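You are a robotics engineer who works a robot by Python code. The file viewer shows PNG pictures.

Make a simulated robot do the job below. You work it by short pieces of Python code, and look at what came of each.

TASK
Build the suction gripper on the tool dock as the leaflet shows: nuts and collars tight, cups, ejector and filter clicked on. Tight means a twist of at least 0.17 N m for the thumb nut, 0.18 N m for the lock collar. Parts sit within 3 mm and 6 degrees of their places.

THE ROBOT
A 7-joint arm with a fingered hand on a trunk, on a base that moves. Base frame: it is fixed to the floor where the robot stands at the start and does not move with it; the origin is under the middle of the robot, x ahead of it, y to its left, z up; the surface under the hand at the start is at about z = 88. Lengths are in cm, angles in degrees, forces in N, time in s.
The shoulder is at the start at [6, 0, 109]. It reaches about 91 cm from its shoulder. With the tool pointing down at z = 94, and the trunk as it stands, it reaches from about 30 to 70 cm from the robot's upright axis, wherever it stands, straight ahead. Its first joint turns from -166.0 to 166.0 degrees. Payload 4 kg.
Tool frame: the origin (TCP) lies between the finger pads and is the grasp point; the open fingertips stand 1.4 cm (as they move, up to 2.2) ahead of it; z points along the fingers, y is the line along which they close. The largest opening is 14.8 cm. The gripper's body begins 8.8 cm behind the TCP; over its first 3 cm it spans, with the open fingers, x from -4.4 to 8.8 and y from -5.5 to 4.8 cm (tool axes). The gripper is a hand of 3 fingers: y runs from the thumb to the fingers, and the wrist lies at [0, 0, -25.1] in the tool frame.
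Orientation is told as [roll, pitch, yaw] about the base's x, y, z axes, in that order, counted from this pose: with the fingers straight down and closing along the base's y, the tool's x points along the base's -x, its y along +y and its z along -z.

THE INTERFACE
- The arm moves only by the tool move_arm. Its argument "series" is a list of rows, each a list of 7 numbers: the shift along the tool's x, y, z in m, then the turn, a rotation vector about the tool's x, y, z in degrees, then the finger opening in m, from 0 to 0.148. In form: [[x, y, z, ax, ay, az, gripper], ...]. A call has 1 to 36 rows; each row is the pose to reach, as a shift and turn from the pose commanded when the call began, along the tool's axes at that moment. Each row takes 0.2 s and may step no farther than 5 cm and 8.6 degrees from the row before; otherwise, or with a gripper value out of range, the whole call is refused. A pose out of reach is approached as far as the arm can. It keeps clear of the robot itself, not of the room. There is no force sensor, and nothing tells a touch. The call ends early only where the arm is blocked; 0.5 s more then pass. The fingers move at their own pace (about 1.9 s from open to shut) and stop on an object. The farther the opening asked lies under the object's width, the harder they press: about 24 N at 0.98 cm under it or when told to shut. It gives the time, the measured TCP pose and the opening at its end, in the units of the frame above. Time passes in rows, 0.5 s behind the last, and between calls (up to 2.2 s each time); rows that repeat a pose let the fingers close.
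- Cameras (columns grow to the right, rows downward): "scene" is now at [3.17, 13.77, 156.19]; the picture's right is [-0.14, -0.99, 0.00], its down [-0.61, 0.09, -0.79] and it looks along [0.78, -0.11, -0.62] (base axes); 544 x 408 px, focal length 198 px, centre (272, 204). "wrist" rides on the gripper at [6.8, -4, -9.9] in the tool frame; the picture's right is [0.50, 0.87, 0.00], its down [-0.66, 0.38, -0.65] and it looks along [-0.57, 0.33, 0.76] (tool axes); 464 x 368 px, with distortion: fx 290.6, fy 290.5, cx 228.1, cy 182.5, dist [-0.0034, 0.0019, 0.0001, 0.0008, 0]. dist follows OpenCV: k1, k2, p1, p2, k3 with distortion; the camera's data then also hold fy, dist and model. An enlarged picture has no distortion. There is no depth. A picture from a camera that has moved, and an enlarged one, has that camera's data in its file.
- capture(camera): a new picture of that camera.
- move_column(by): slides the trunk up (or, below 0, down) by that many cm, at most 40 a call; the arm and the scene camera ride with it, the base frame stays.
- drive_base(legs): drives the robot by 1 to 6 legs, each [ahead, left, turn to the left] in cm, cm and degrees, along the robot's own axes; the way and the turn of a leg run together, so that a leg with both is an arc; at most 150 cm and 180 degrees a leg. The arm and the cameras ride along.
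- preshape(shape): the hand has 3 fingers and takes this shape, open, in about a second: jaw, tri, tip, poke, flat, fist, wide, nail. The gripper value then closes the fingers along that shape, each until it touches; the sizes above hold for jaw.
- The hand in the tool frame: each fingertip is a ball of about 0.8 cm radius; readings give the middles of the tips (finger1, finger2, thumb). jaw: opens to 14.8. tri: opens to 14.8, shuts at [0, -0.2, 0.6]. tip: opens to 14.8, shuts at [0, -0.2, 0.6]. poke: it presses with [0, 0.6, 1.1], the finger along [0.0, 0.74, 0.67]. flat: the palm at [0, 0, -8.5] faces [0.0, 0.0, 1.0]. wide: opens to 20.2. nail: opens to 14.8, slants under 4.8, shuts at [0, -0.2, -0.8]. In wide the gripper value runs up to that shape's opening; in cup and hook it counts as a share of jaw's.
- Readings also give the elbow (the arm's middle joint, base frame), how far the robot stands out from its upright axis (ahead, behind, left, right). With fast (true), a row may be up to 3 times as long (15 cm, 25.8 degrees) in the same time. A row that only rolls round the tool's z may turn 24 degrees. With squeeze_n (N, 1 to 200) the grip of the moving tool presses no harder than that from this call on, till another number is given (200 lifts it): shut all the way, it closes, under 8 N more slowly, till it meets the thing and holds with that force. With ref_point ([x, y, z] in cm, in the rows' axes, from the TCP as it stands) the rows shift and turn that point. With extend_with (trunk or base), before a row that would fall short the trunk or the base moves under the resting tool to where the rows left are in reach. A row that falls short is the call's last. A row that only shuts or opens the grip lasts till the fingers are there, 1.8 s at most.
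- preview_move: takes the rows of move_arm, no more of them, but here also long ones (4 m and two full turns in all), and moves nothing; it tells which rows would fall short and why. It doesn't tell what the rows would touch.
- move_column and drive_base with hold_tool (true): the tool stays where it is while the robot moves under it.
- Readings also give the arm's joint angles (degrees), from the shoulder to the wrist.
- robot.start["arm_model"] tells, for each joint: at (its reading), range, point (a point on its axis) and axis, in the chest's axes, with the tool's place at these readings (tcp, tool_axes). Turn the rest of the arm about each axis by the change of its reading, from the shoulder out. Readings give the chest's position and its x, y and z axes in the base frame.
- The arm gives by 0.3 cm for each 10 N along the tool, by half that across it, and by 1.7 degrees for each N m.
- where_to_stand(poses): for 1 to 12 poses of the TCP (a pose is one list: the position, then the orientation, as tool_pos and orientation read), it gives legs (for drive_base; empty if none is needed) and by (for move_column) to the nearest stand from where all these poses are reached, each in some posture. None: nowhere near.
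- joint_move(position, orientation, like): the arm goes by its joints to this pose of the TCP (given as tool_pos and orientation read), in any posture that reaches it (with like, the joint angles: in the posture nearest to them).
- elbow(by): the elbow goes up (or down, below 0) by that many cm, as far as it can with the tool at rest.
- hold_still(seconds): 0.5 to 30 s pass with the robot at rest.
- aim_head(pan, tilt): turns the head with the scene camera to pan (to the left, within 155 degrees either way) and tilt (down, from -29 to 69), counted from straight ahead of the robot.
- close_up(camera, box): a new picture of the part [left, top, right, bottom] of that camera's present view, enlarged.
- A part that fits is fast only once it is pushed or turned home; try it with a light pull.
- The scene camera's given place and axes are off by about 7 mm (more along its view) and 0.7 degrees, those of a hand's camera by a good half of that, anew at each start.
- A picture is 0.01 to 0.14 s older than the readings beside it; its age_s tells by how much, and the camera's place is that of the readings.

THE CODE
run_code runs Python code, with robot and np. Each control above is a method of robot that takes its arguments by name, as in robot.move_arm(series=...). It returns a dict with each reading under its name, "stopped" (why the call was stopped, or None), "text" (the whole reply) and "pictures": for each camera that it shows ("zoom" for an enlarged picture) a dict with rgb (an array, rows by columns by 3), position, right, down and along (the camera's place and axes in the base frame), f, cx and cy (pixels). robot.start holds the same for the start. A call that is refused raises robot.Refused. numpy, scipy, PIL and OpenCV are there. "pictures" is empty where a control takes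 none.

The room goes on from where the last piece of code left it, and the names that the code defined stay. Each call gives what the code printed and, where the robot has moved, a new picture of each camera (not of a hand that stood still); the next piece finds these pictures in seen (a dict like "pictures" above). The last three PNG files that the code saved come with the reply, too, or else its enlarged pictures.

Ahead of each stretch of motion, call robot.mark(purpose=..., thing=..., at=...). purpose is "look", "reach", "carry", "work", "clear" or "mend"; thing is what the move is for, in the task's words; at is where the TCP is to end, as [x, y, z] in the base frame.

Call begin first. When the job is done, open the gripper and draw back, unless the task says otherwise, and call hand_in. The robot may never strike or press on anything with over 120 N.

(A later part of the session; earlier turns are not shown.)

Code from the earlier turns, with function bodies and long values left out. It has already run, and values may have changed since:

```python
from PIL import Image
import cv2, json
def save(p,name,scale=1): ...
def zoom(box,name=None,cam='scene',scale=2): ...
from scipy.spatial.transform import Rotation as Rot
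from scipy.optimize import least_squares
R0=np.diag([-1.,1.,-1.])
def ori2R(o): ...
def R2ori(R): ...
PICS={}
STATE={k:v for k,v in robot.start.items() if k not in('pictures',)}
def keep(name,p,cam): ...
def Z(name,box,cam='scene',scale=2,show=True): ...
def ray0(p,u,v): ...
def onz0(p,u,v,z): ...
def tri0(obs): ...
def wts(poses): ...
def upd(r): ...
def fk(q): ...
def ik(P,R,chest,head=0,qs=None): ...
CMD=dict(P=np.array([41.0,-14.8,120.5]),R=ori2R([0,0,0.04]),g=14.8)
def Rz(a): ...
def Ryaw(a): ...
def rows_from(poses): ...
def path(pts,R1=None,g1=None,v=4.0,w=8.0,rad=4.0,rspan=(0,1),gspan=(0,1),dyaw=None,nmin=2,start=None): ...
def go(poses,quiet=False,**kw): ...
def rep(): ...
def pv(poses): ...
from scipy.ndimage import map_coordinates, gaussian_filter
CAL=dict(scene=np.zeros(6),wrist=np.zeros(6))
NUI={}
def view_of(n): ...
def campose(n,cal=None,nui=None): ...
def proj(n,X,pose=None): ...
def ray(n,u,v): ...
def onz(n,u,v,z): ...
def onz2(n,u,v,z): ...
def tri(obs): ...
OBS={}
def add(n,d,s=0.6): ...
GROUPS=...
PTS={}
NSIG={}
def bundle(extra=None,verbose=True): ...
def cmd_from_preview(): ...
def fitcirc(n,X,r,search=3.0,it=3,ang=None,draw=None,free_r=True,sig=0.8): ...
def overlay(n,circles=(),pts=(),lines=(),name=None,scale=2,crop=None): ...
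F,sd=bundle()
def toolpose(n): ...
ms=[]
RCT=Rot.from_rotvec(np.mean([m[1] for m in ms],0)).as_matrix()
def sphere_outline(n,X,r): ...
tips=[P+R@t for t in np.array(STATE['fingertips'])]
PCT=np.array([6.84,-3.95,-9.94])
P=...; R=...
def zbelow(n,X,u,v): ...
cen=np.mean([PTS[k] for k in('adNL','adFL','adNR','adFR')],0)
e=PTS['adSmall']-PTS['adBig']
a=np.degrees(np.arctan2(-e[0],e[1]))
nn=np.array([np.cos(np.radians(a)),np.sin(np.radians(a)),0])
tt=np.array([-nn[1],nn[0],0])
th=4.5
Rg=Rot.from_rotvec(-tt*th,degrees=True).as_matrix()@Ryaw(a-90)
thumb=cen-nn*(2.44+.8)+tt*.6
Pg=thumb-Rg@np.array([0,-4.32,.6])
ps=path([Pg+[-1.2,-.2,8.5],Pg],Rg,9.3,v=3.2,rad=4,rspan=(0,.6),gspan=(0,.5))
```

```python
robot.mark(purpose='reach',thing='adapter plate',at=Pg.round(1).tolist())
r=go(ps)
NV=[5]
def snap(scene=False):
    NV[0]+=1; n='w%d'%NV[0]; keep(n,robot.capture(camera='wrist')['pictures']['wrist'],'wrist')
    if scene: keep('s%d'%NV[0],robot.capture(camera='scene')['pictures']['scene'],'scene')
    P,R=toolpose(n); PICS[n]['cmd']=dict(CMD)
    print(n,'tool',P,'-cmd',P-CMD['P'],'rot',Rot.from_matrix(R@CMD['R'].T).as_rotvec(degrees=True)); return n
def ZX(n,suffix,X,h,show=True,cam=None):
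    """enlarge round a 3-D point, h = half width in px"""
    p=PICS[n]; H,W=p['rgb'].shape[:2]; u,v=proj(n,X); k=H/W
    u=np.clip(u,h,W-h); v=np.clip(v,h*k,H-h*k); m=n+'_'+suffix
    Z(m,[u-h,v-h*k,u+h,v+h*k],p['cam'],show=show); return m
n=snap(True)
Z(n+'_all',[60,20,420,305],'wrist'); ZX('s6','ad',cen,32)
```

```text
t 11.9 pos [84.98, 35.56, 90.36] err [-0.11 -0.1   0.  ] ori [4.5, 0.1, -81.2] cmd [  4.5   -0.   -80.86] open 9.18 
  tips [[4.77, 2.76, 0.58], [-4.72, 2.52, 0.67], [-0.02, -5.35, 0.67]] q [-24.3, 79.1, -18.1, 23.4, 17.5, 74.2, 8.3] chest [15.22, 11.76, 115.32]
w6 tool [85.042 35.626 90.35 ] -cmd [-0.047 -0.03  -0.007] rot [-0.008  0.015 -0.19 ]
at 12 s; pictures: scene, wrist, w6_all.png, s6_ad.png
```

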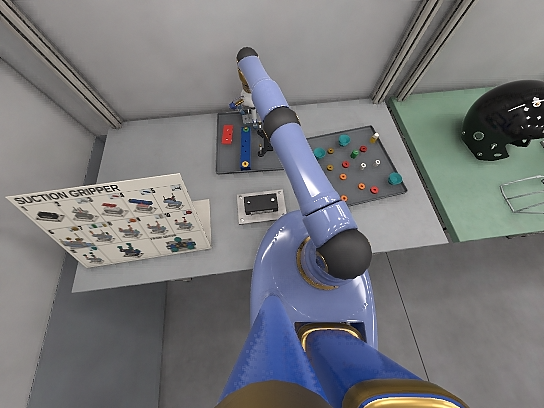

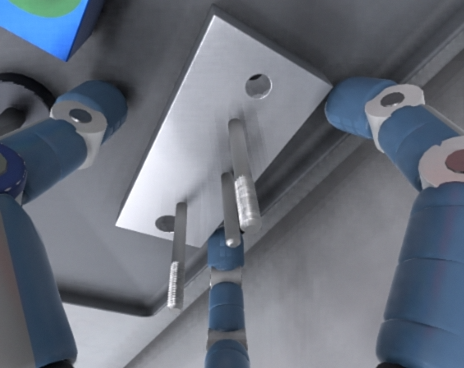

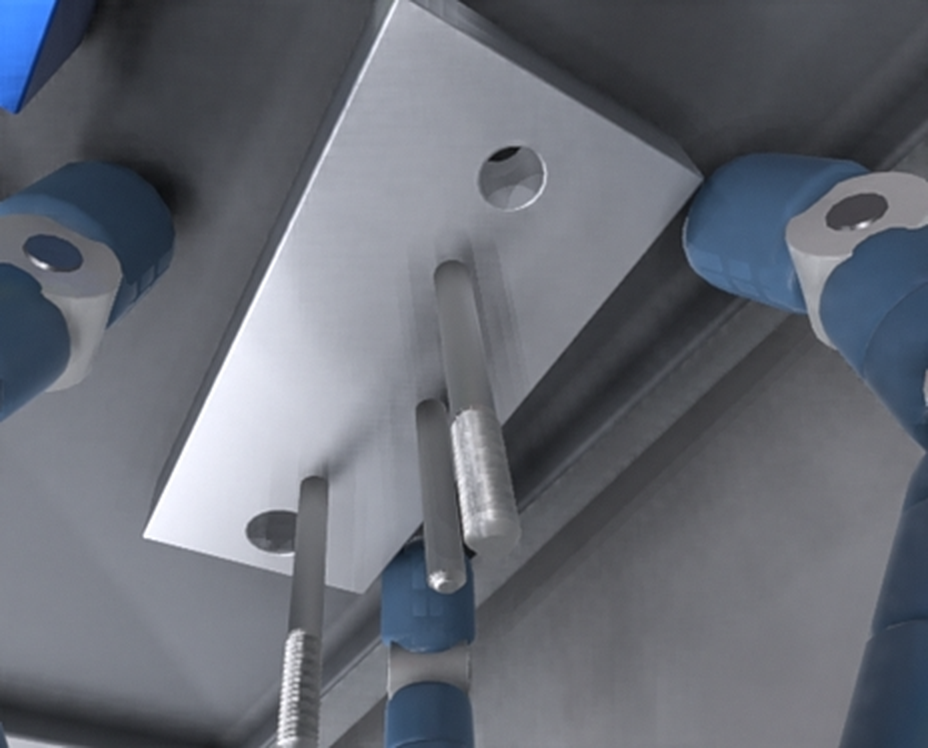

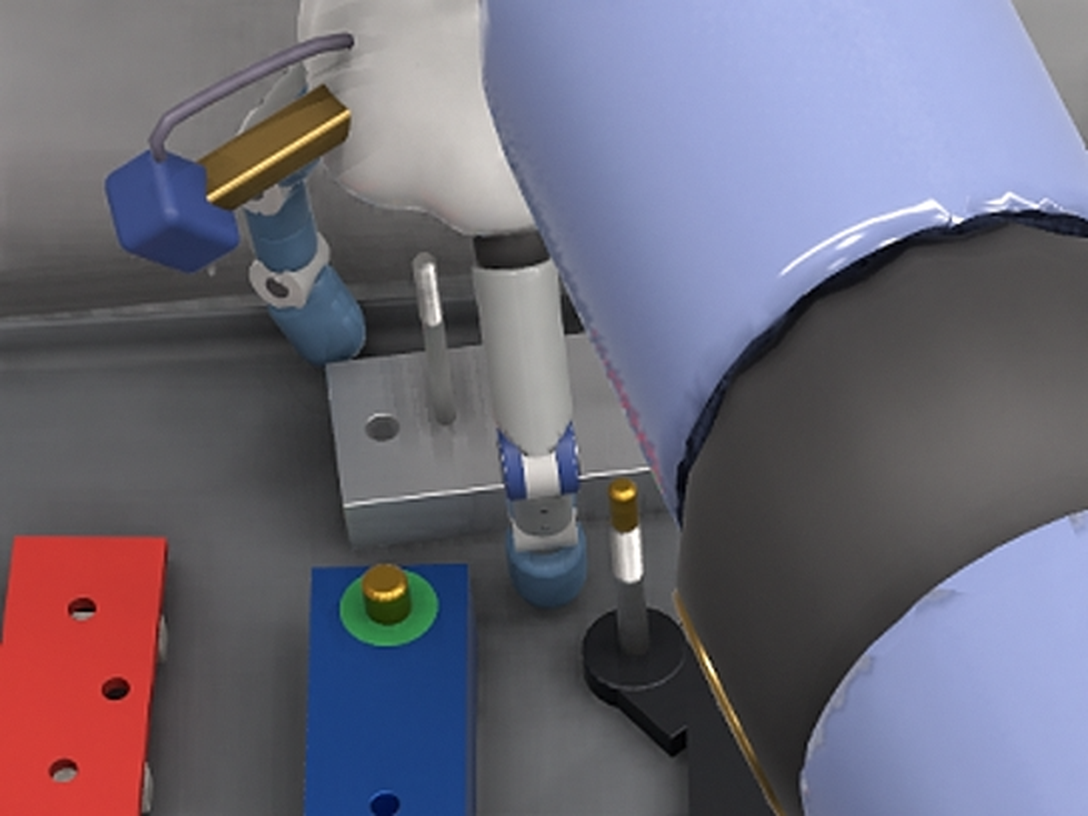

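```python
def addc(n,k,X,r,search=4,s=0.35,**kw):
    c,rr,rms,sh=fitcirc(n,X,r,search,**kw); u,v=proj(n,c); print(n,k,c,'r %.3f rms %.2f used %.2f'%(rr,rms,sh))
    if rms<1 and sh>.3: OBS[(n,k)]=(u,v,s)
    return c,rr
for k,r0 in (('adSmall',.45),('adBig',.685)): addc('w5_ad',k,PTS[k],r0)
for k in('h1','h2','h3'): addc('w5_sp',k,PTS[k],.343); addc('w4_sp',k,PTS[k],.343)
addc('w6_all','adSmall',PTS['adSmall'],.45); addc('w6_all','adBig',PTS['adBig'],.685,free_r=False)
add('w6_all',dict(adFL=(702,176),adNR=(143,537),mFR=(15,113)))
add('s6_ad',dict(adFL=(327,364),adNL=(344,505),mFL=(312,567),mFR=(468,565),gport=(384,580),stemC=(623,488)),.8)
for k,r0 in(('adSmall',.45),('gh1',.34),('gh2',.34),('gh3',.34)): addc('s6_ad',k,PTS[k],r0,5,s=.5)
Z('w6_top',[140,0,350,166],'wrist'); Z('w6_studs',[150,185,300,315],'wrist')
```

```text
w5_ad adSmall [83.498 39.128 90.109] r 0.451 rms 0.19 used 1.00
w5_ad adBig [84.853 30.661 90.111] r 0.685 rms 0.28 used 1.00
w5_sp h1 [68.814 28.7   89.297] r 0.344 rms 0.18 used 1.00
w4_sp h1 [68.791 28.684 89.297] r 0.347 rms 0.16 used 0.79
w5_sp h2 [71.451 27.713 89.297] r 0.344 rms 0.17 used 1.00
w4_sp h2 [71.431 27.704 89.297] r 0.344 rms 0.18 used 0.79
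w5_sp h3 [73.991 28.922 89.299] r 0.341 rms 0.19 used 1.00
w4_sp h3 [73.978 28.915 89.299] r 0.343 rms 0.26 used 0.88
w6_all adSmall [83.47  39.202 90.109] r 0.448 rms 0.33 used 0.88
w6_all adBig [84.789 30.918 90.111] r 0.685 rms 0.33 used 0.62
s6_ad adSmall [83.473 39.155 90.109] r 0.433 rms 0.28 used 1.00
s6_ad gh1 [77.698 46.68  89.785] r 0.360 rms 0.20 used 0.81
s6_ad gh2 [75.104 45.588 89.784] r 0.356 rms 0.18 used 1.00
s6_ad gh3 [72.506 46.693 89.784] r 0.356 rms 0.21 used 1.00
at 12 s; pictures: w6_top.png, w6_studs.png
```

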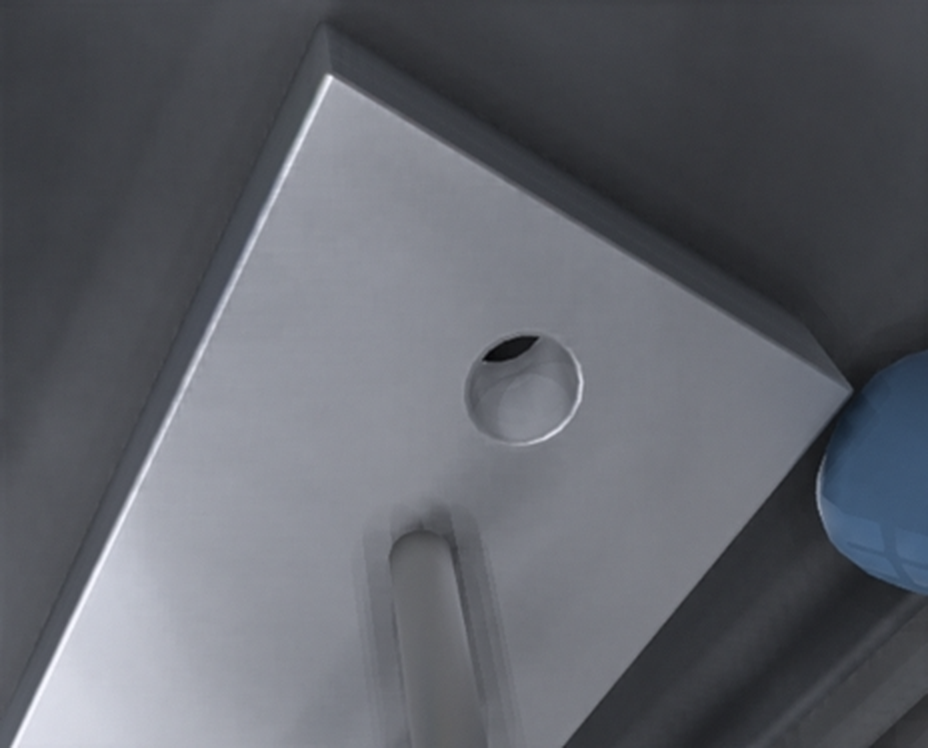

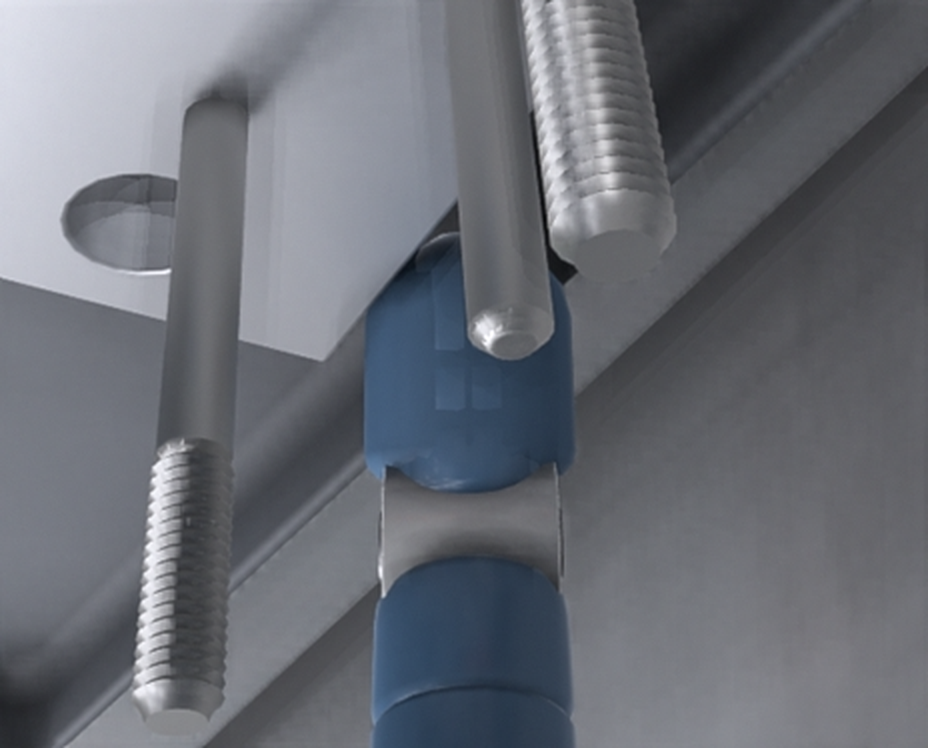

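```python
addc('w6_top','adSmall',[83.47,39.2,90.109],.45); del OBS[('w6_all','adSmall')]; del OBS[('w6_all','adBig')]; del OBS[('w6_all','adFL')]
addc('w6_studs','adBig',[84.79,30.92,90.11],.685,6,free_r=False)
add('w6_top',dict(adNL=(330,74),adFL=(853,391)),1.0); add('w6_studs',dict(adFR=(324,361),studR=(176,722),pin=(514,344),studL=(618,256)),1.5)
for k in [k for k in OBS if k[1] in('studR','studL','pin','stemA','stemB','stemC','gport','green','filt') and k[0][:2]!='w6']: OBS[k]=OBS[k][:2]+(1.3,)
for v in('w5','s5'): NSIG[v]=np.array([.12,.12,.1,.1,.1,.1])
GROUPS.append(['studL','studR'])
F,sd=bundle()
for k,s in zip(F,sd):
    if k[0:2] in('ad','st','h1','gh','bh','pi'): print(k,PTS[k].round(2),s.round(2))
print('floor',zbelow('w6_top',PTS['adNL'],325,22),zbelow('w6_top',PTS['adFL'],803,322),zbelow('s6_ad',PTS['adNL'],351,543))
P,R=toolpose('w6'); print([ (P+R@t).round(2) for t in np.array(STATE['fingertips'])])
```

```text
w6_top adSmall [83.477 39.196 90.109] r 0.455 rms 0.51 used 0.79
w6_studs adBig [84.779 30.914 90.11 ] r 0.685 rms 0.44 used 0.64
scene [-0.102  0.042 -0.23   0.463 -0.116 -0.289] +- [0.167 0.189 0.247 0.098 0.091 0.106]
wrist [ 0.076 -0.189  0.118  0.048 -0.39   0.271] +- [0.1   0.213 0.209 0.074 0.093 0.1  ]
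s1 [-0.001  0.026  0.011  0.015 -0.019  0.051]
s3 [-0.007 -0.015 -0.001 -0.017  0.002 -0.014]
s5 [-0.013 -0.019 -0.007  0.013  0.01  -0.035]
s6 [-0.007 -0.003 -0.003 -0.012  0.004 -0.   ]
w0 [-0.017 -0.005 -0.04  -0.024  0.092 -0.016]
w3 [ 0.023 -0.01  -0.008 -0.036 -0.02  -0.086]
w4 [ 0.037  0.012  0.02  -0.012 -0.059  0.079]
w5 [-0.053 -0.022 -0.044  0.017  0.04  -0.059]
w6 [-0.015  0.003  0.032 -0.057 -0.031  0.024]
s1_tray2 rms 0.39 worst filt 0.9
w0_tray2 rms 0.28 worst nut2 0.6
s1_tray1 rms 0.64 worst studL 1.8
w0_tray1 rms 0.75 worst pin 1.6
s3_tray2 rms 0.24 worst green 0.5
s3_tray1 rms 0.47 worst mFR 1.1
w3_tray1 rms 0.36 worst stemB 0.7
w4_tray2 rms 0.44 worst filt 1.0
w4_sp rms 0.44 worst stemB 0.9
w5_sp rms 0.67 worst stemB 1.2
w5_ad rms 0.49 worst stemC 1.0
s5_tray1 rms 0.55 worst adNL 1.3
w6_all rms 0.19 worst adNR 0.3
s6_ad rms 0.57 worst stemC 1.0
w6_top rms 0.40 worst adFL 0.5
w6_studs rms 0.70 worst adFR 1.2
stemA [71.7  22.24 94.55] [0.09 0.09 0.29]
stemB [65.59 31.93 94.55] [0.09 0.1  0.29]
stemC [76.95 32.39 94.55] [0.1  0.1  0.29]
h1 [68.81 28.75 89.08] [0.09 0.09 0.3 ]
adBig [84.91 30.73 89.87] [0.09 0.09 0.3 ]
adSmall [83.57 39.22 89.87] [0.1 0.1 0.3]
studR [84.68 32.41 95.09] [0.1  0.1  0.29]
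pin [85.38 35.14 93.57] [0.11 0.11 0.3 ]
studL [83.87 37.56 95.09] [0.11 0.1  0.29]
bh1 [70.42 38.35 90.85] [0.1  0.11 0.29]
bh2 [67.77 39.35 90.85] [0.1  0.11 0.29]
bh3 [65.23 38.14 90.85] [0.1  0.11 0.29]
gh1 [77.75 46.78 89.53] [0.12 0.12 0.3 ]
gh2 [75.15 45.69 89.53] [0.12 0.12 0.3 ]
gh3 [72.56 46.8  89.53] [0.12 0.12 0.3 ]
adNL [80.95 40.11 89.86] [0.1 0.1 0.3]
adFL [85.79 40.88 89.86] [0.11 0.11 0.3 ]
adNR [82.71 29.08 89.86] [0.09 0.09 0.3 ]
adFR [87.55 29.85 89.86] [0.1  0.09 0.3 ]
floor 88.34 88.44 88.5
[array([87.05, 40.77, 90.02]), array([88.31, 31.36, 89.93]), array([79.82, 34.78, 89.3 ])]
at 12 s; pictures: none, as the robot has not moved
```

```python
TIPC=[('w5_tip0',272,405,[4.243,2.45,.6]),('w5_tip1',470,220,[-4.243,2.45,.6]),('w5_tip2',625,385,[0,-4.9,.6])]
def extra(X,cal):
    C=PCT+RCT@cal['wrist'][:3]; R=RCT@Rot.from_rotvec(cal['wrist'][3:],degrees=True).as_matrix(); r=[]
    for n,u,v,t in TIPC:
        p=PICS[n]; d=R@np.array([(u/2-p['cx'])/p['f'],(v/2-p['cy'])/p['f'],1]); d/=np.linalg.norm(d); w=np.array(t)-C
        r.append((np.linalg.norm(w-d*(w@d))-.8)/.04)
    return r
print(np.array(extra(None,CAL))*.04)
F,sd=bundle(extra,verbose=False); print(CAL,np.array(extra(None,CAL))*.04)
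for k in('adBig','adSmall','studL','studR','pin','h1','bh1','gh1'): print(k,PTS[k].round(2),sd[F.index(k)].round(2))
robot.mark(purpose='reach',thing='adapter plate',at=Pg.round(1).tolist())
r=go([(CMD['P'],CMD['R'],5.6)],squeeze_n=18)
n=snap()
```

```text
[ 0.123  0.171 -0.059]
{'scene': array([-0.114, -0.041, -0.28 ,  0.511, -0.123, -0.264]), 'wrist': array([ 0.182, -0.042,  0.017,  0.047, -0.458,  0.304])} [ 0.007  0.01  -0.017]
adBig [84.99 30.74 90.04] [0.06 0.06 0.08]
adSmall [83.65 39.23 90.04] [0.07 0.06 0.08]
studL [83.95 37.57 95.27] [0.07 0.07 0.08]
studR [84.76 32.42 95.27] [0.07 0.07 0.08]
pin [85.46 35.16 93.74] [0.08 0.08 0.09]
h1 [68.88 28.77 89.25] [0.06 0.06 0.07]
bh1 [70.51 38.37 91.02] [0.07 0.07 0.08]
gh1 [77.86 46.79 89.69] [0.08 0.07 0.09]
t 13.3 pos [85.01, 35.54, 90.32] err [-0.08 -0.12 -0.04] ori [4.5, 0.2, -81.1] cmd [  4.5   -0.   -80.86] open 5.86 
  tips [[2.11, 1.93, 0.31], [-2.05, 1.91, 0.34], [-0.01, -4.02, 0.63]] q [-24.2, 79.2, -18.0, 23.2, 17.5, 74.3, 8.2] chest [15.26, 11.77, 115.32]
w7 tool [85.07  35.606 90.307] -cmd [-0.02  -0.05  -0.051] rot [ 0.055  0.082 -0.103]
at 13 s; pictures: scene, wrist
```

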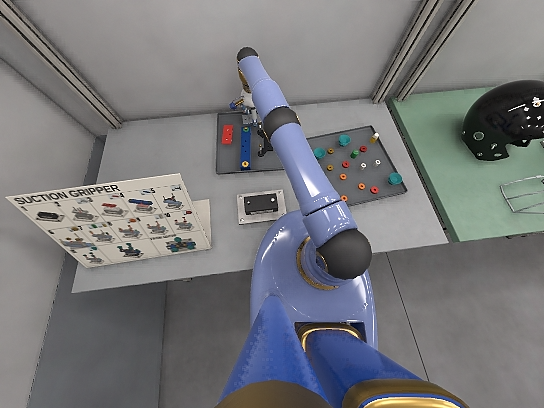

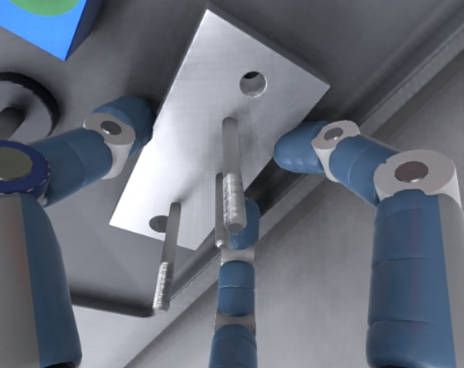

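```python
Z('w7_f1',[215,85,375,212],'wrist'); Z('w7_all',[60,0,400,270],'wrist')
P,R=toolpose('w7'); print([ (P+R@t).round(2) for t in np.array(STATE['fingertips'])])
print(fitcirc('w7_all',PTS['adSmall']-[.25,0,0],.45,6))
```

```text
[array([86.66, 38.  , 90.15]), array([87.3 , 33.88, 90.11]), array([81.16, 34.97, 89.37])]
(array([83.441, 39.187, 90.039]), np.float64(0.4639600100868823), 0.2693376094578065, 0.9305555555555556)
at 13 s; pictures: w7_f1.png, w7_all.png
```

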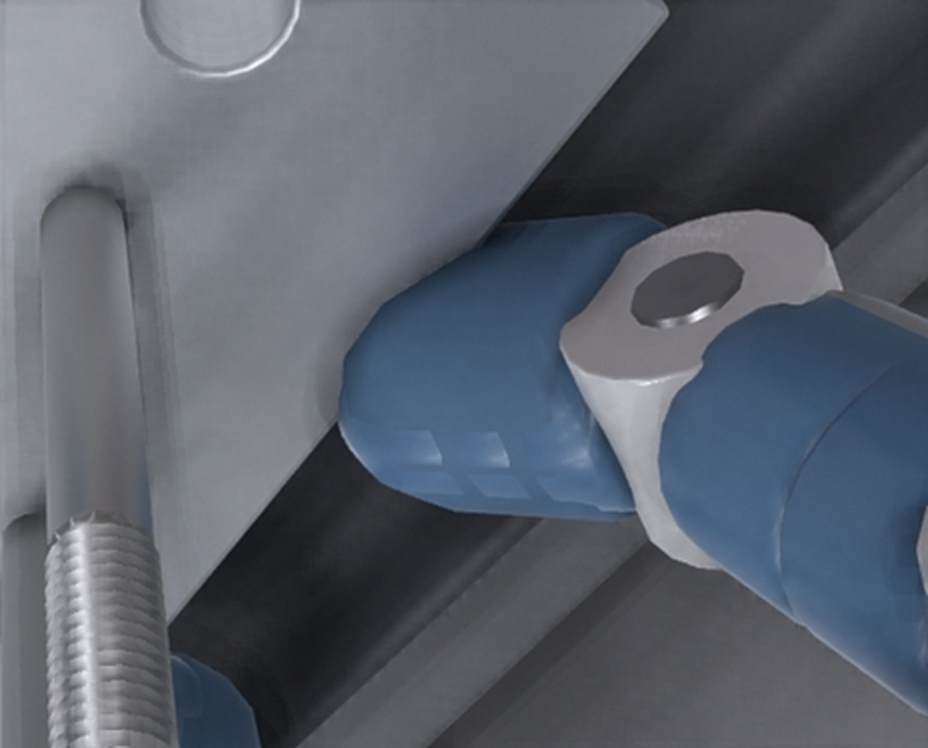

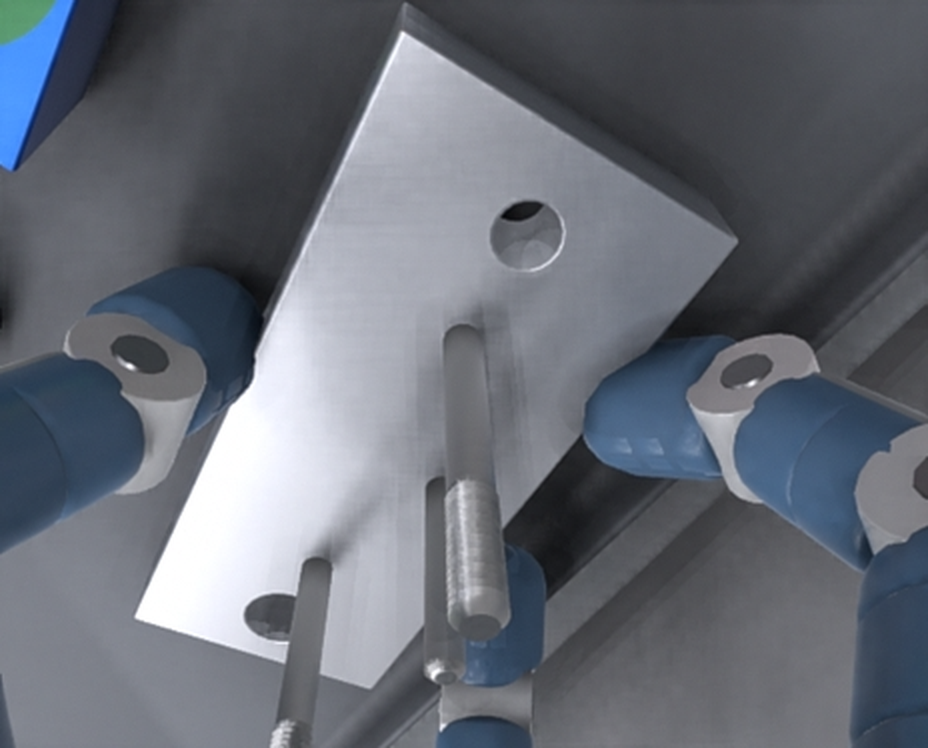

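```python
robot.mark(purpose='carry',thing='adapter plate',at=(Pg+[-1.3,-.4,8]).round(1).tolist())
ps=path([Pg+[-.2,-.05,2],Pg+[-1.3,-.4,8]],v=2.2); pv(ps)
r=go(ps); n=snap(True)
Z(n+'_all',[60,0,400,270],'wrist'); Z('s8_dock',[230,184,292,230])
```

```text
7 rows; every row is in reach
fingertips at the last pose, as now bent (base frame): [[85.4, 37.6, 98.2], [86.0, 33.5, 98.2], [79.8, 34.6, 97.4]]
t 15.2 pos [83.81, 35.29, 98.3] err [ 0.02  0.03 -0.06] ori [4.6, 0.2, -81.1] cmd [  4.5   -0.   -80.86] open 5.41 
  tips [[3.04, 1.7, 0.6], [-3.02, 1.61, 0.63], [0.01, -3.58, 0.55]] q [-26.1, 66.7, -18.1, 34.7, 16.4, 75.5, 6.8] chest [15.25, 11.77, 115.32]
w8 tool [83.614 35.229 98.392] -cmd [-0.176 -0.027  0.035] rot [ 0.199 -0.122 -0.013]
at 15 s; pictures: scene, wrist, w8_all.png, s8_dock.png
```

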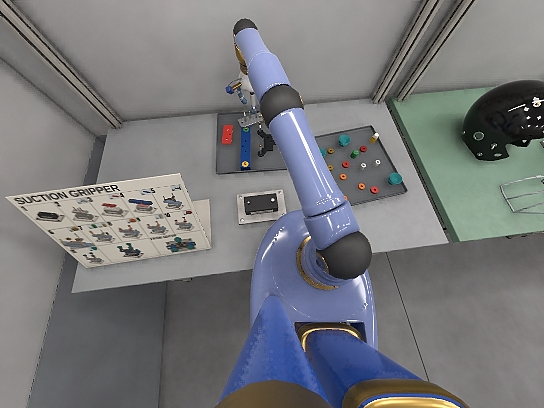

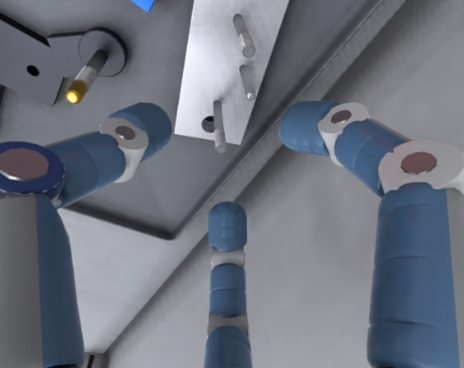

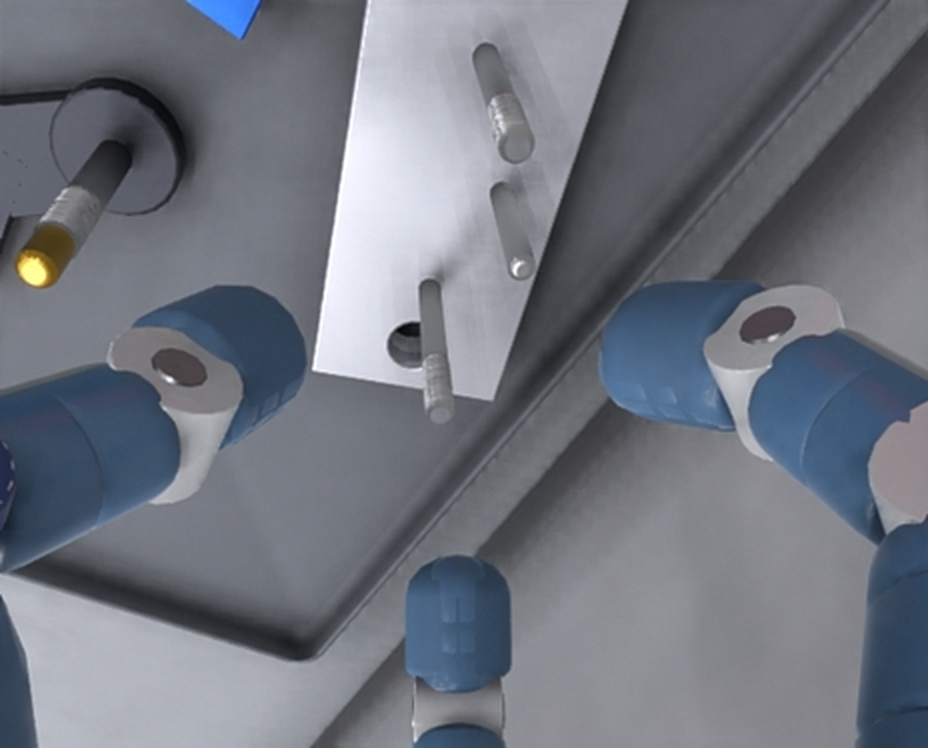

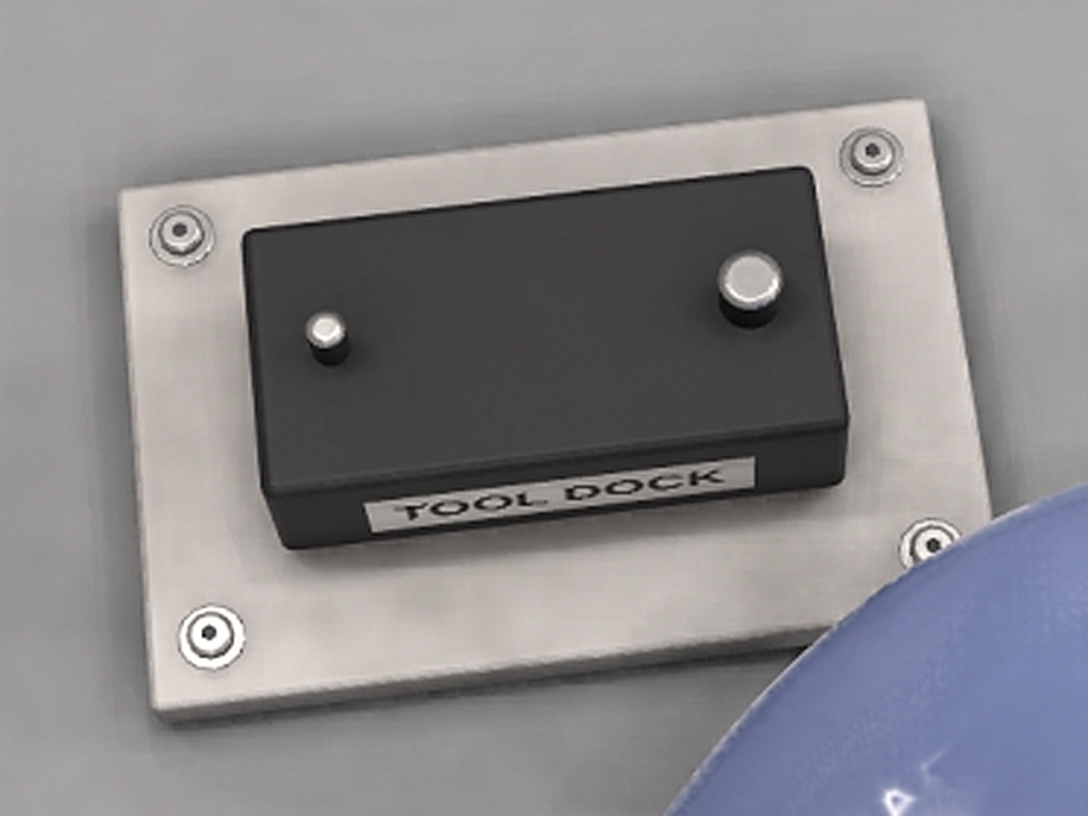

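```python
ZT=90.04
c=[onz2('w8_all',313,371,ZT),onz2('w8_all',494,401,ZT)]; print(c)
e1=onz2('w8_all',367,2,ZT); e2=onz2('w8_all',629,2,ZT); print(e1,e2)
d=(e1-c[0])/np.linalg.norm(e1-c[0])+(e2-c[1])/np.linalg.norm(e2-c[1]); d/=np.linalg.norm(d)
cen2=(c[0]+c[1])/2+d*5.58; a2=np.degrees(np.arctan2(-d[0],d[1])); print(cen2,a2)
print('studs',onz2('w8_all',516,147,95.27),onz2('w8_all',440,412,95.27),onz2('w8_all',521,268,93.74))
for k in('h1','h2','h3'): print(k,proj('w8',PTS[k]))
def camtool():
    return PCT+RCT@CAL['wrist'][:3], RCT@Rot.from_rotvec(CAL['wrist'][3:],degrees=True).as_matrix()
def tray(n,u,v):
    C,R=camtool(); p=PICS[n]; d=R@np.array([(u-p['cx'])/p['f'],(v-p['cy'])/p['f'],1]); return C,d/np.linalg.norm(d)
def thumbplane(n,u,v,off=1.05):
    C,d=tray(n,u,v); return (C+d*(off-C[0])/d[0]).round(2)
print('thumb r=8.2 DIP,PIP',thumbplane('w0',8,90),thumbplane('w0',5,163))
print('thumb r=4.9 DIP,PIP',thumbplane('w5',91,120),thumbplane('w5',0,160))
print('thumb r=3.58 DIP,PIP',thumbplane('w8',125,133),thumbplane('w8',23,163))
ZX('s8','ad',cen2,32)
```

```text
[array([83.198, 30.563, 90.04 ]), array([87.73 , 32.645, 90.04 ])]
[79.612 38.388 90.04 ] [83.679 41.554 90.04 ]
[83.146 36.68  90.04 ] 24.537954693855422
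studs [82.045 39.056 95.27 ] [84.186 34.346 95.27 ] [84.109 37.145 93.74 ]
h1 [-70.956  16.781]
h2 [-17.404  61.53 ]
h3 [34.624 71.001]
thumb r=8.2 DIP,PIP [ 1.05 -7.51 -2.14] [ 1.05 -6.25 -4.68]
thumb r=4.9 DIP,PIP [ 1.05 -5.35 -1.89] [ 1.05 -6.37 -4.65]
thumb r=3.58 DIP,PIP [ 1.05 -4.31 -1.8 ] [ 1.05 -5.97 -4.5 ]
at 15 s; pictures: s8_ad.png
```

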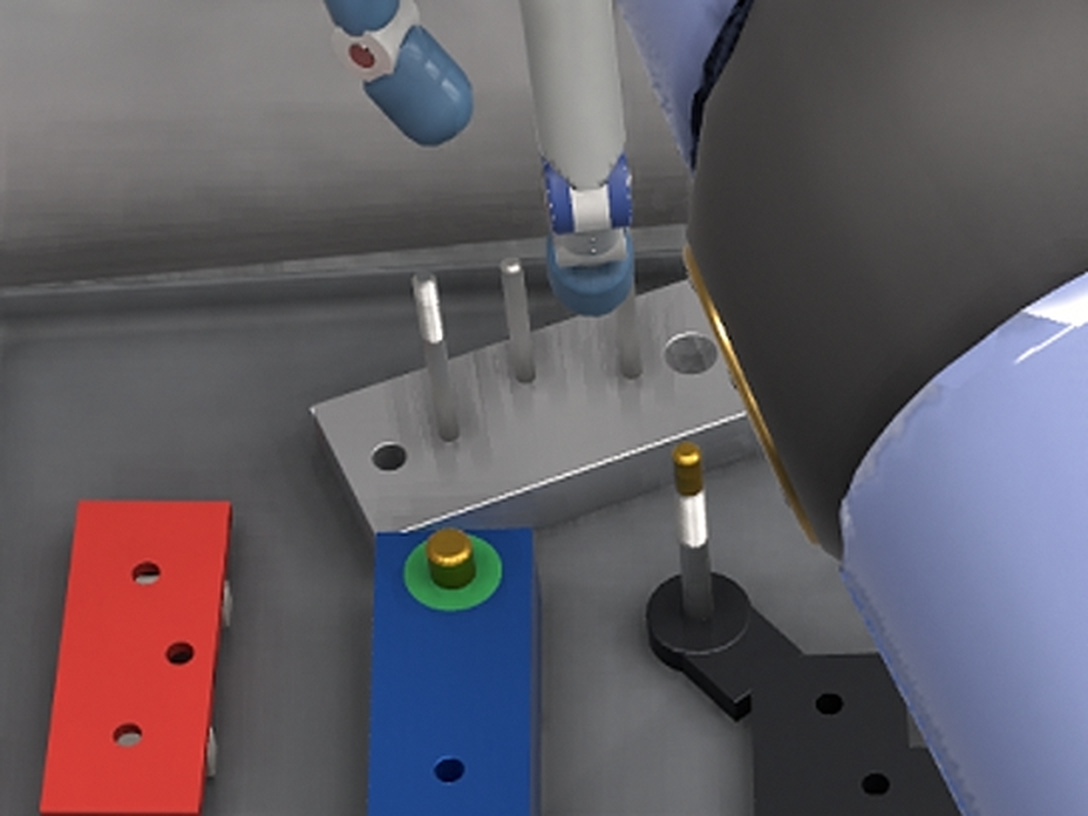

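```python
print('wall',[onz2('s3_tray1',u,v,88.2).round(1) for u,v in [(0,150),(1088,54)]])
print(fitcirc('s8_ad',cen2+d*4.3,.45,6),fitcirc('s8_ad',cen2-d*4.3,.68,6))
tt=d.copy(); nn=np.array([tt[1],-tt[0],0]); th=1.7
Rg=Rot.from_rotvec(-tt*th,degrees=True).as_matrix()@Ryaw(a2)
near=cen2-tt*2.63+tt*1.88-nn*3.25; near[2]=89.36
Pg=near-Rg@np.array([3.25,1.88,.6]); print(Pg)
s1_=path([[82.2,34.4,98.6],Pg+[-.55,-.2,7.2]],Rg,8.0,rad=1.5)
s2_=path([Pg],v=2.2,start=s1_[-1])
ps=s1_+s2_; t=pv(ps)
if t.startswith('every'):
    robot.mark(purpose='mend',thing='adapter plate',at=Pg.round(1).tolist())
    r=go(ps); n=snap(True); Z(n+'_all',[60,0,400,270],'wrist')
```

```text
wall [array([88.5, 57.5, 88.2]), array([94.3, 12.3, 88.2])]
(array([81.436, 40.645, 90.04 ]), np.float64(0.4321417536288919), 0.2527556798372072, 1.0) (array([84.991, 32.815, 90.04 ]), np.float64(0.6811920496015029), 0.26981125357498126, 0.9027777777777778)
[84.221 34.28  90.056]
23 rows; every row is in reach
fingertips at the last pose, as now bent (base frame): [[80.8, 34.6, 89.3], [86.3, 37.1, 89.5], [85.7, 31.1, 89.4]]
t 20.3 pos [84.23, 34.19, 90.07] err [ 0.01 -0.09  0.01] ori [0.0, -1.5, 24.5] cmd [-0.   -1.7  24.54] open 7.89 
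  tips [[4.15, 2.39, 0.64], [-4.13, 2.42, 0.59], [0.03, -4.6, 0.63]] q [-19.6, 78.6, -0.5, 23.8, 0.7, 76.1, -95.1] chest [15.24, 11.76, 115.32]
w9 tool [84.036 34.322 89.999] -cmd [-0.185  0.042 -0.057] rot [ 0.     0.214 -0.041]
at 20 s; pictures: scene, wrist, w9_all.png
```

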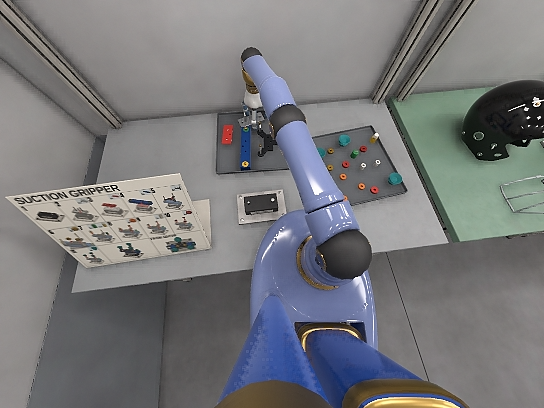

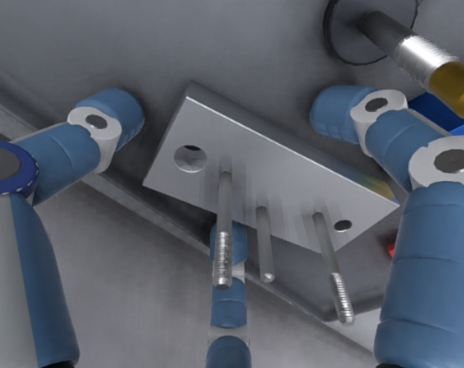

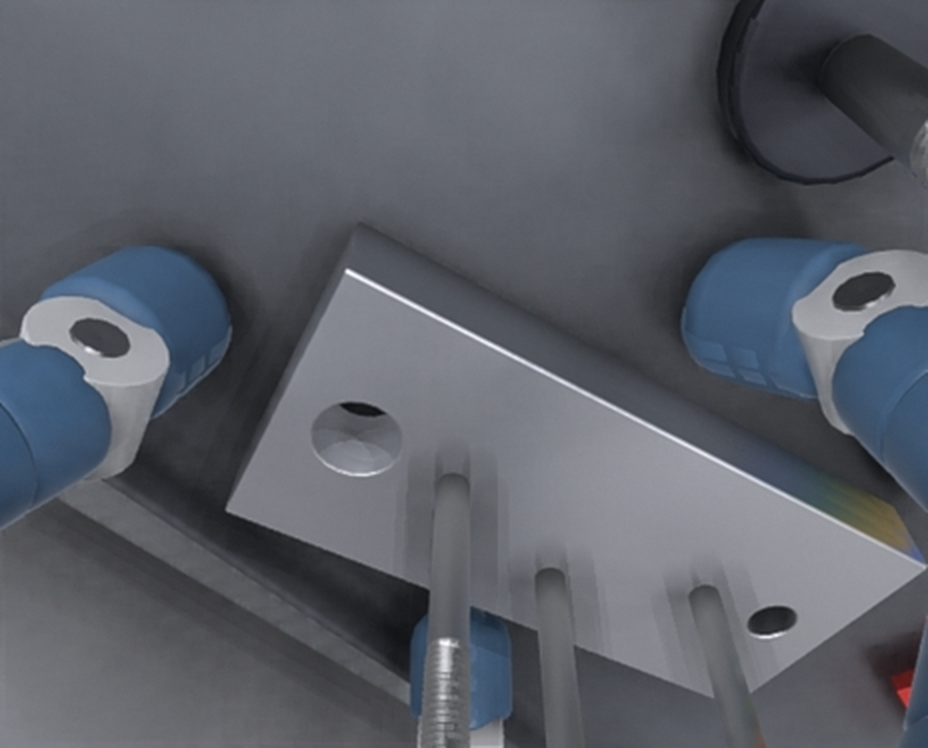

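```python
robot.mark(purpose='mend',thing='adapter plate',at=Pg.round(1).tolist())
r=go([(CMD['P'],CMD['R'],4.6)],squeeze_n=22)
n=snap(); P,R=toolpose(n); print([ (P+R@t).round(2) for t in np.array(STATE['fingertips'])])
Z(n+'_all',[100,60,420,335],'wrist')
```

```text
t 22.1 pos [84.26, 34.18, 90.09] err [ 0.04 -0.1   0.03] ori [0.0, -1.5, 24.4] cmd [-0.   -1.7  24.54] open 5.47 
  tips [[3.05, 1.63, 0.5], [-3.01, 1.62, 0.56], [0.02, -3.21, 0.39]] q [-19.6, 78.7, -0.5, 23.6, 0.7, 76.2, -95.0] chest [15.27, 11.77, 115.31]
w10 tool [84.075 34.324 90.014] -cmd [-0.146  0.045 -0.042] rot [-0.034  0.226 -0.057]
[array([80.64, 34.55, 89.44]), array([86.16, 37.05, 89.53]), array([85.4 , 31.4 , 89.62])]
at 22 s; pictures: scene, wrist, w10_all.png
```

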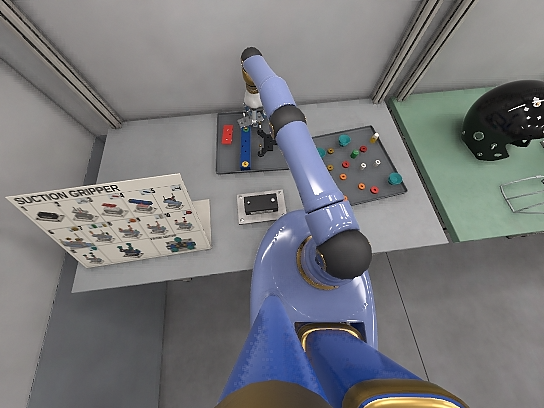

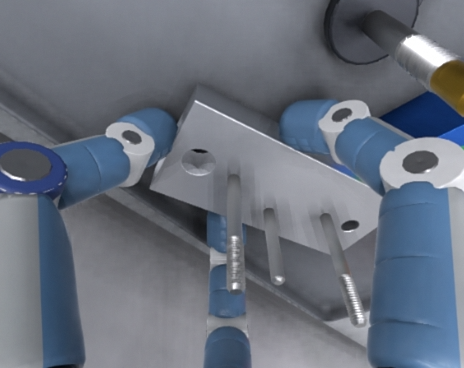

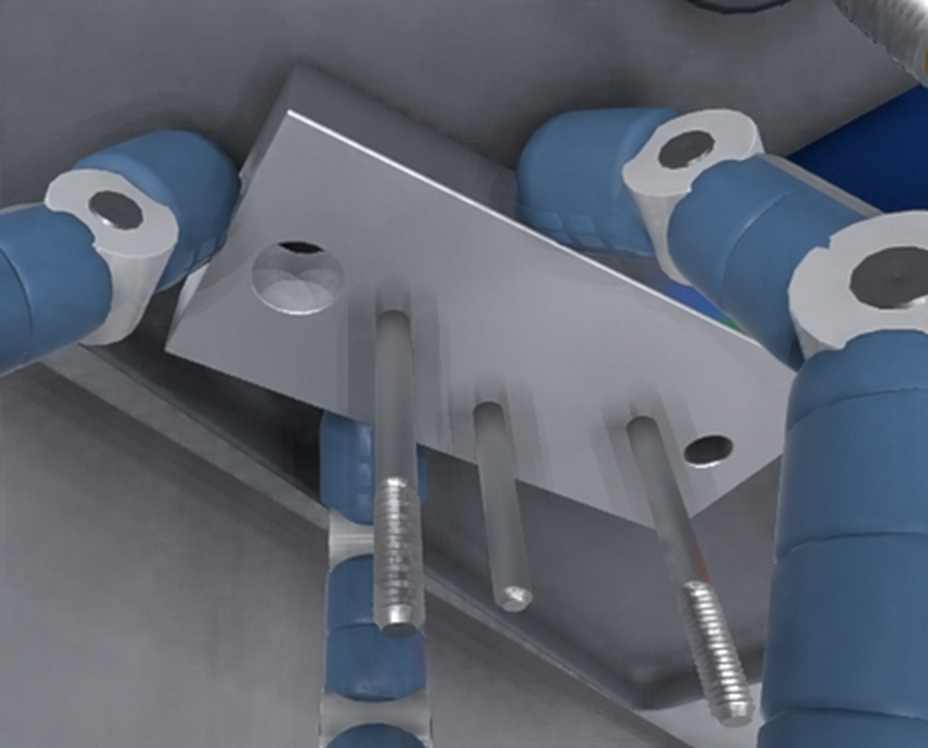

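```python
top=Pg+[-1.0,-.5,7.6]
ps=path([Pg+[-.1,-.05,2.5],top],v=2.0); t=pv(ps)
robot.mark(purpose='carry',thing='adapter plate',at=top.round(1).tolist())
r=go(ps); n=snap(True)
Z(n+'_all',[120,70,400,345],'wrist')
add('s8_dock',dict(dkS=(325,328),dkB=(750,279),scFL=(179,230),scFR=(872,151),scNL=(209,633),scNR=(933,545)),.7)
add('s3_dock',dict(dkS=(280,314),dkB=(689,268),scFL=(177,267),scFR=(846,194),scNL=(185,625),scNR=(882,547)),.7)
for k in('dkS','dkB','scFL','scFR','scNL','scNR'): print(k,tri([(m,2*OBS[(m,k)][0],2*OBS[(m,k)][1]) for m in('s3_dock','s8_dock')]))
```

```text
7 rows; every row is in reach
fingertips at the last pose, as now bent (base frame): [[79.9, 34.0, 97.0], [85.3, 36.5, 97.2], [84.6, 30.9, 97.2]]
t 24.0 pos [83.32, 33.81, 97.71] err [0.1  0.03 0.05] ori [-0.1, -1.7, 24.5] cmd [-0.   -1.7  24.54] open 5.35 
  tips [[3.01, 1.74, 0.5], [-2.98, 1.8, 0.52], [0.01, -2.94, 0.37]] q [-20.7, 67.8, -4.2, 32.1, 3.9, 78.6, -96.1] chest [15.27, 11.78, 115.33]
w11 tool [83.25  33.849 97.738] -cmd [0.029 0.07  0.082] rot [-0.117  0.067  0.049]
dkS (array([41.463, 35.489, 93.867]), [0.0, 0.0])
dkB (array([42.52 , 26.905, 94.019]), [0.02, 0.02])
scFL (array([45.592, 39.37 , 89.357]), [0.0, 0.0])
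scFR (array([47.456, 24.234, 89.576]), [0.01, 0.01])
scNL (array([36.404, 38.143, 89.438]), [0.01, 0.01])
scNR (array([38.379, 23.049, 89.464]), [0.01, 0.01])
at 24 s; pictures: scene, wrist, w11_all.png
```

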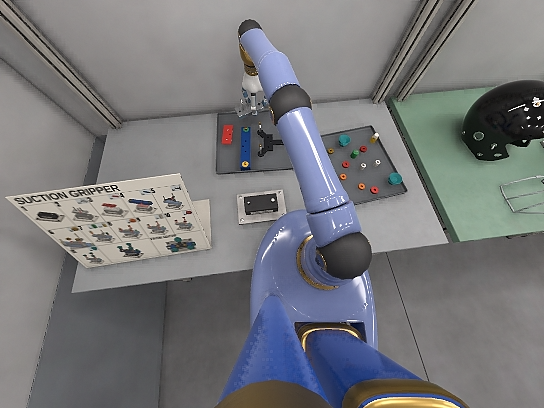

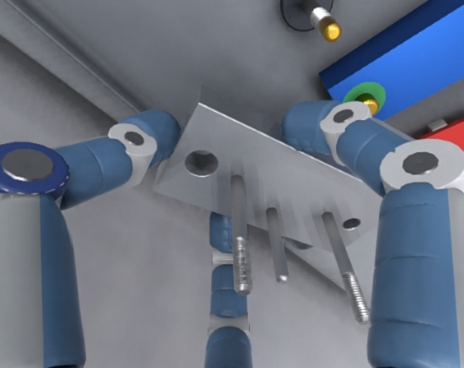

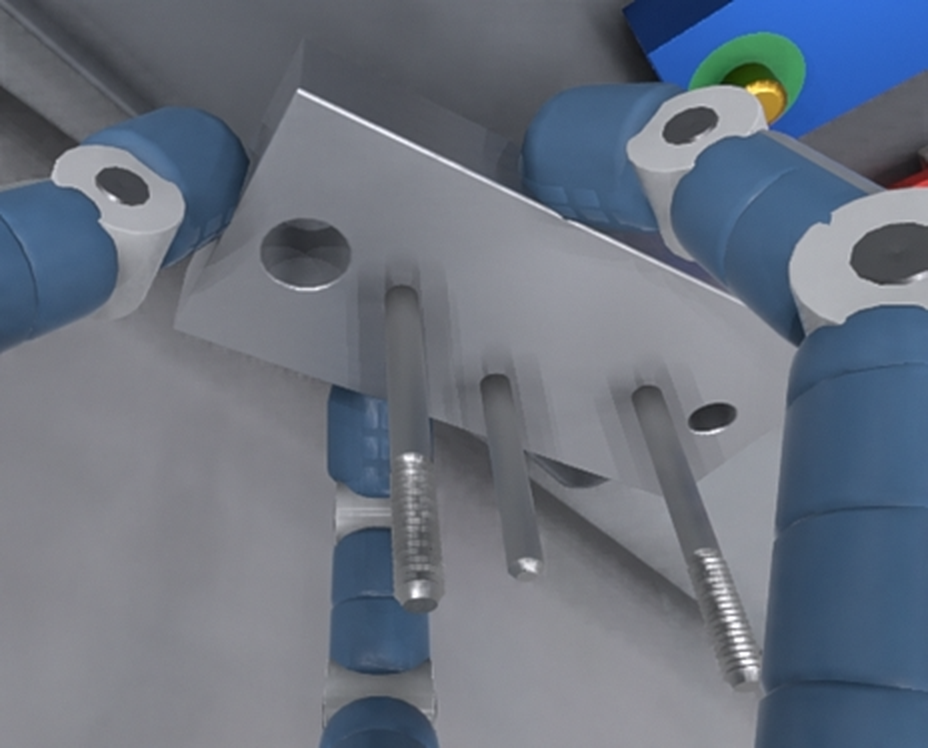

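```python
def model_from(keys,o,ang):
    R=Rz(ang); return {k:R.T@(PTS[k]-o) for k in keys}
o=np.mean([PTS[k] for k in('adBig','adSmall')],0); e=PTS['adSmall']-PTS['adBig']
print({k:v.round(2).tolist() for k,v in model_from(['adBig','adSmall','adNL','adNR','adFL','adFR','studL','studR','pin'],o,np.degrees(np.arctan2(-e[0],e[1]))).items()})
AD=dict(adBig=[0,-4.3,0],adSmall=[0,4.3,0],adNL=[-2.45,5.6,0],adNR=[-2.45,-5.6,0],adFL=[2.45,5.6,0],adFR=[2.45,-5.6,0],studL=[0,2.6,5.23],studR=[0,-2.6,5.23],pin=[1.1,0,3.7],adNRb=[-2.45,-5.6,-1.5])
def tproj(n,X):
    C,R=camtool(); p=PICS[n]; Y=(np.array(X,float)-C)@R
    return np.stack([p['cx']+p['f']*Y[...,0]/Y[...,2],p['cy']+p['f']*Y[...,1]/Y[...,2]],-1)
def fitheld(model,obs,t0,R0_,prior=(1,5)):
    """pose of a held part in the tool frame; obs = [(pic,key,u,v,sigma)] in shown (2x) pixels"""
    def res(x):
        R=Rot.from_rotvec(x[3:],degrees=True).as_matrix()@R0_
        return np.r_[np.concatenate([(tproj(n,x[:3]+R@np.array(model[k]))-[u/2,v/2])/s for n,k,u,v,s in obs]),(x[:3]-t0)/prior[0],x[3:]/prior[1]]
    s=least_squares(res,np.r_[t0,0,0,0]); sd=np.sqrt(np.diag(np.linalg.inv(s.jac.T@s.jac)))
    print('held',s.x,'+-',sd,'res',s.fun[:-6].round(1))
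    return s.x[:3],Rot.from_rotvec(s.x[3:],degrees=True).as_matrix()@R0_
m='w11_all'
hb=fitcirc(m,onz2(m,305,254,97.7),.68,4); hs=fitcirc(m,onz2(m,712,418,97.6),.45,4); print(hb,hs)
ub,us=2*proj(m,hb[0]),2*proj(m,hs[0])
tH,RH=fitheld(AD,[(m,'adBig',*ub,.3),(m,'adSmall',*us,.3),(m,'adNR',298,90,.7),(m,'adFR',173,328,.8),(m,'adFL',678,498,1),(m,'studR',421,604,1),(m,'pin',526,574,1),(m,'studL',745,684,1),(m,'adNRb',303,38,1)],np.array([0,2.9,0]),R0)
print('in world',Rot.from_matrix(CMD['R']@RH).as_euler('xyz',degrees=True))
F,sd=bundle(extra,verbose=False)
dS,dB=PTS['dkS'],PTS['dkB']; dc=(dS+dB)/2; e=PTS['scFL']+PTS['scNL']-PTS['scFR']-PTS['scNR']; da=np.degrees(np.arctan2(-e[0],e[1])); print(dS,dB,da)
def hold_pose(Xo,Ro,tH,RH):
    R=Ro@RH.T; return np.array(Xo)-R@tH,R
def predict(P,R,X):
    C,Rc=camtool(); Y=((np.array(X)-P)@R-C)@Rc; return (np.array([228.1,182.5])+290.6*Y[...,:2]/Y[...,2:]).round(0)
for off in([3,0,4],[4,0,4],[5,0,4],[4,2,4],[4,3,5],[3,2,6],[2,0,7],[3,3,7]):
    P,R=hold_pose(dc+Rz(da)@np.array(off),Rz(da),tH,RH); print(off,P.round(1),predict(P,R,[dS,dB]).tolist())
```

```text
{'adBig': [-0.0, -4.29, 0.0], 'adSmall': [0.0, 4.29, -0.0], 'adNL': [-2.45, 5.58, -0.0], 'adNR': [-2.43, -5.59, -0.0], 'adFL': [2.45, 5.59, -0.0], 'adFR': [2.47, -5.58, -0.01], 'studL': [0.04, 2.61, 5.23], 'studR': [0.04, -2.61, 5.23], 'pin': [1.16, -0.01, 3.7]}
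(array([83.861, 32.883, 97.7  ]), np.float64(0.7001985503330383), 0.4653458430594773, 0.9444444444444444) (array([80.093, 40.484, 97.6  ]), np.float64(0.4276333283032796), 0.3517536910351877, 0.8611111111111112)
held [ 0.042  3.11   0.     2.346  1.731 -0.501] +- [0.013 0.01  0.016 0.135 0.245 0.112] res [ 0.5  0.4  0.4 -0.  -0.8 -0.  -0.2 -1.3 -2.5  0.2 -0.6 -0.   0.4 -0.8  1.   0.3 -0.1  0.6]
in world [-2.353  0.041 25.004]
[41.474 35.49  93.854] [42.529 26.904 94.009] 7.224170579756988
[3, 0, 4] [45.4 28.5 97.8] [[367.0, 137.0], [234.0, 63.0]]
[4, 0, 4] [46.4 28.6 97.8] [[382.0, 123.0], [245.0, 43.0]]
[5, 0, 4] [47.4 28.7 97.8] [[397.0, 109.0], [258.0, 20.0]]
[4, 2, 4] [46.1 30.6 97.8] [[355.0, 107.0], [204.0, 18.0]]
[4, 3, 5] [46.  31.6 98.8] [[335.0, 90.0], [183.0, -1.0]]
[3, 2, 6] [45.1 30.5 99.8] [[331.0, 104.0], [197.0, 27.0]]
[2, 0, 7] [ 44.4  28.4 100.8] [[339.0, 122.0], [223.0, 58.0]]
[3, 3, 7] [ 45.   31.5 100.8] [[314.0, 88.0], [179.0, 10.0]]
at 24 s; pictures: none, as the robot has not moved
```

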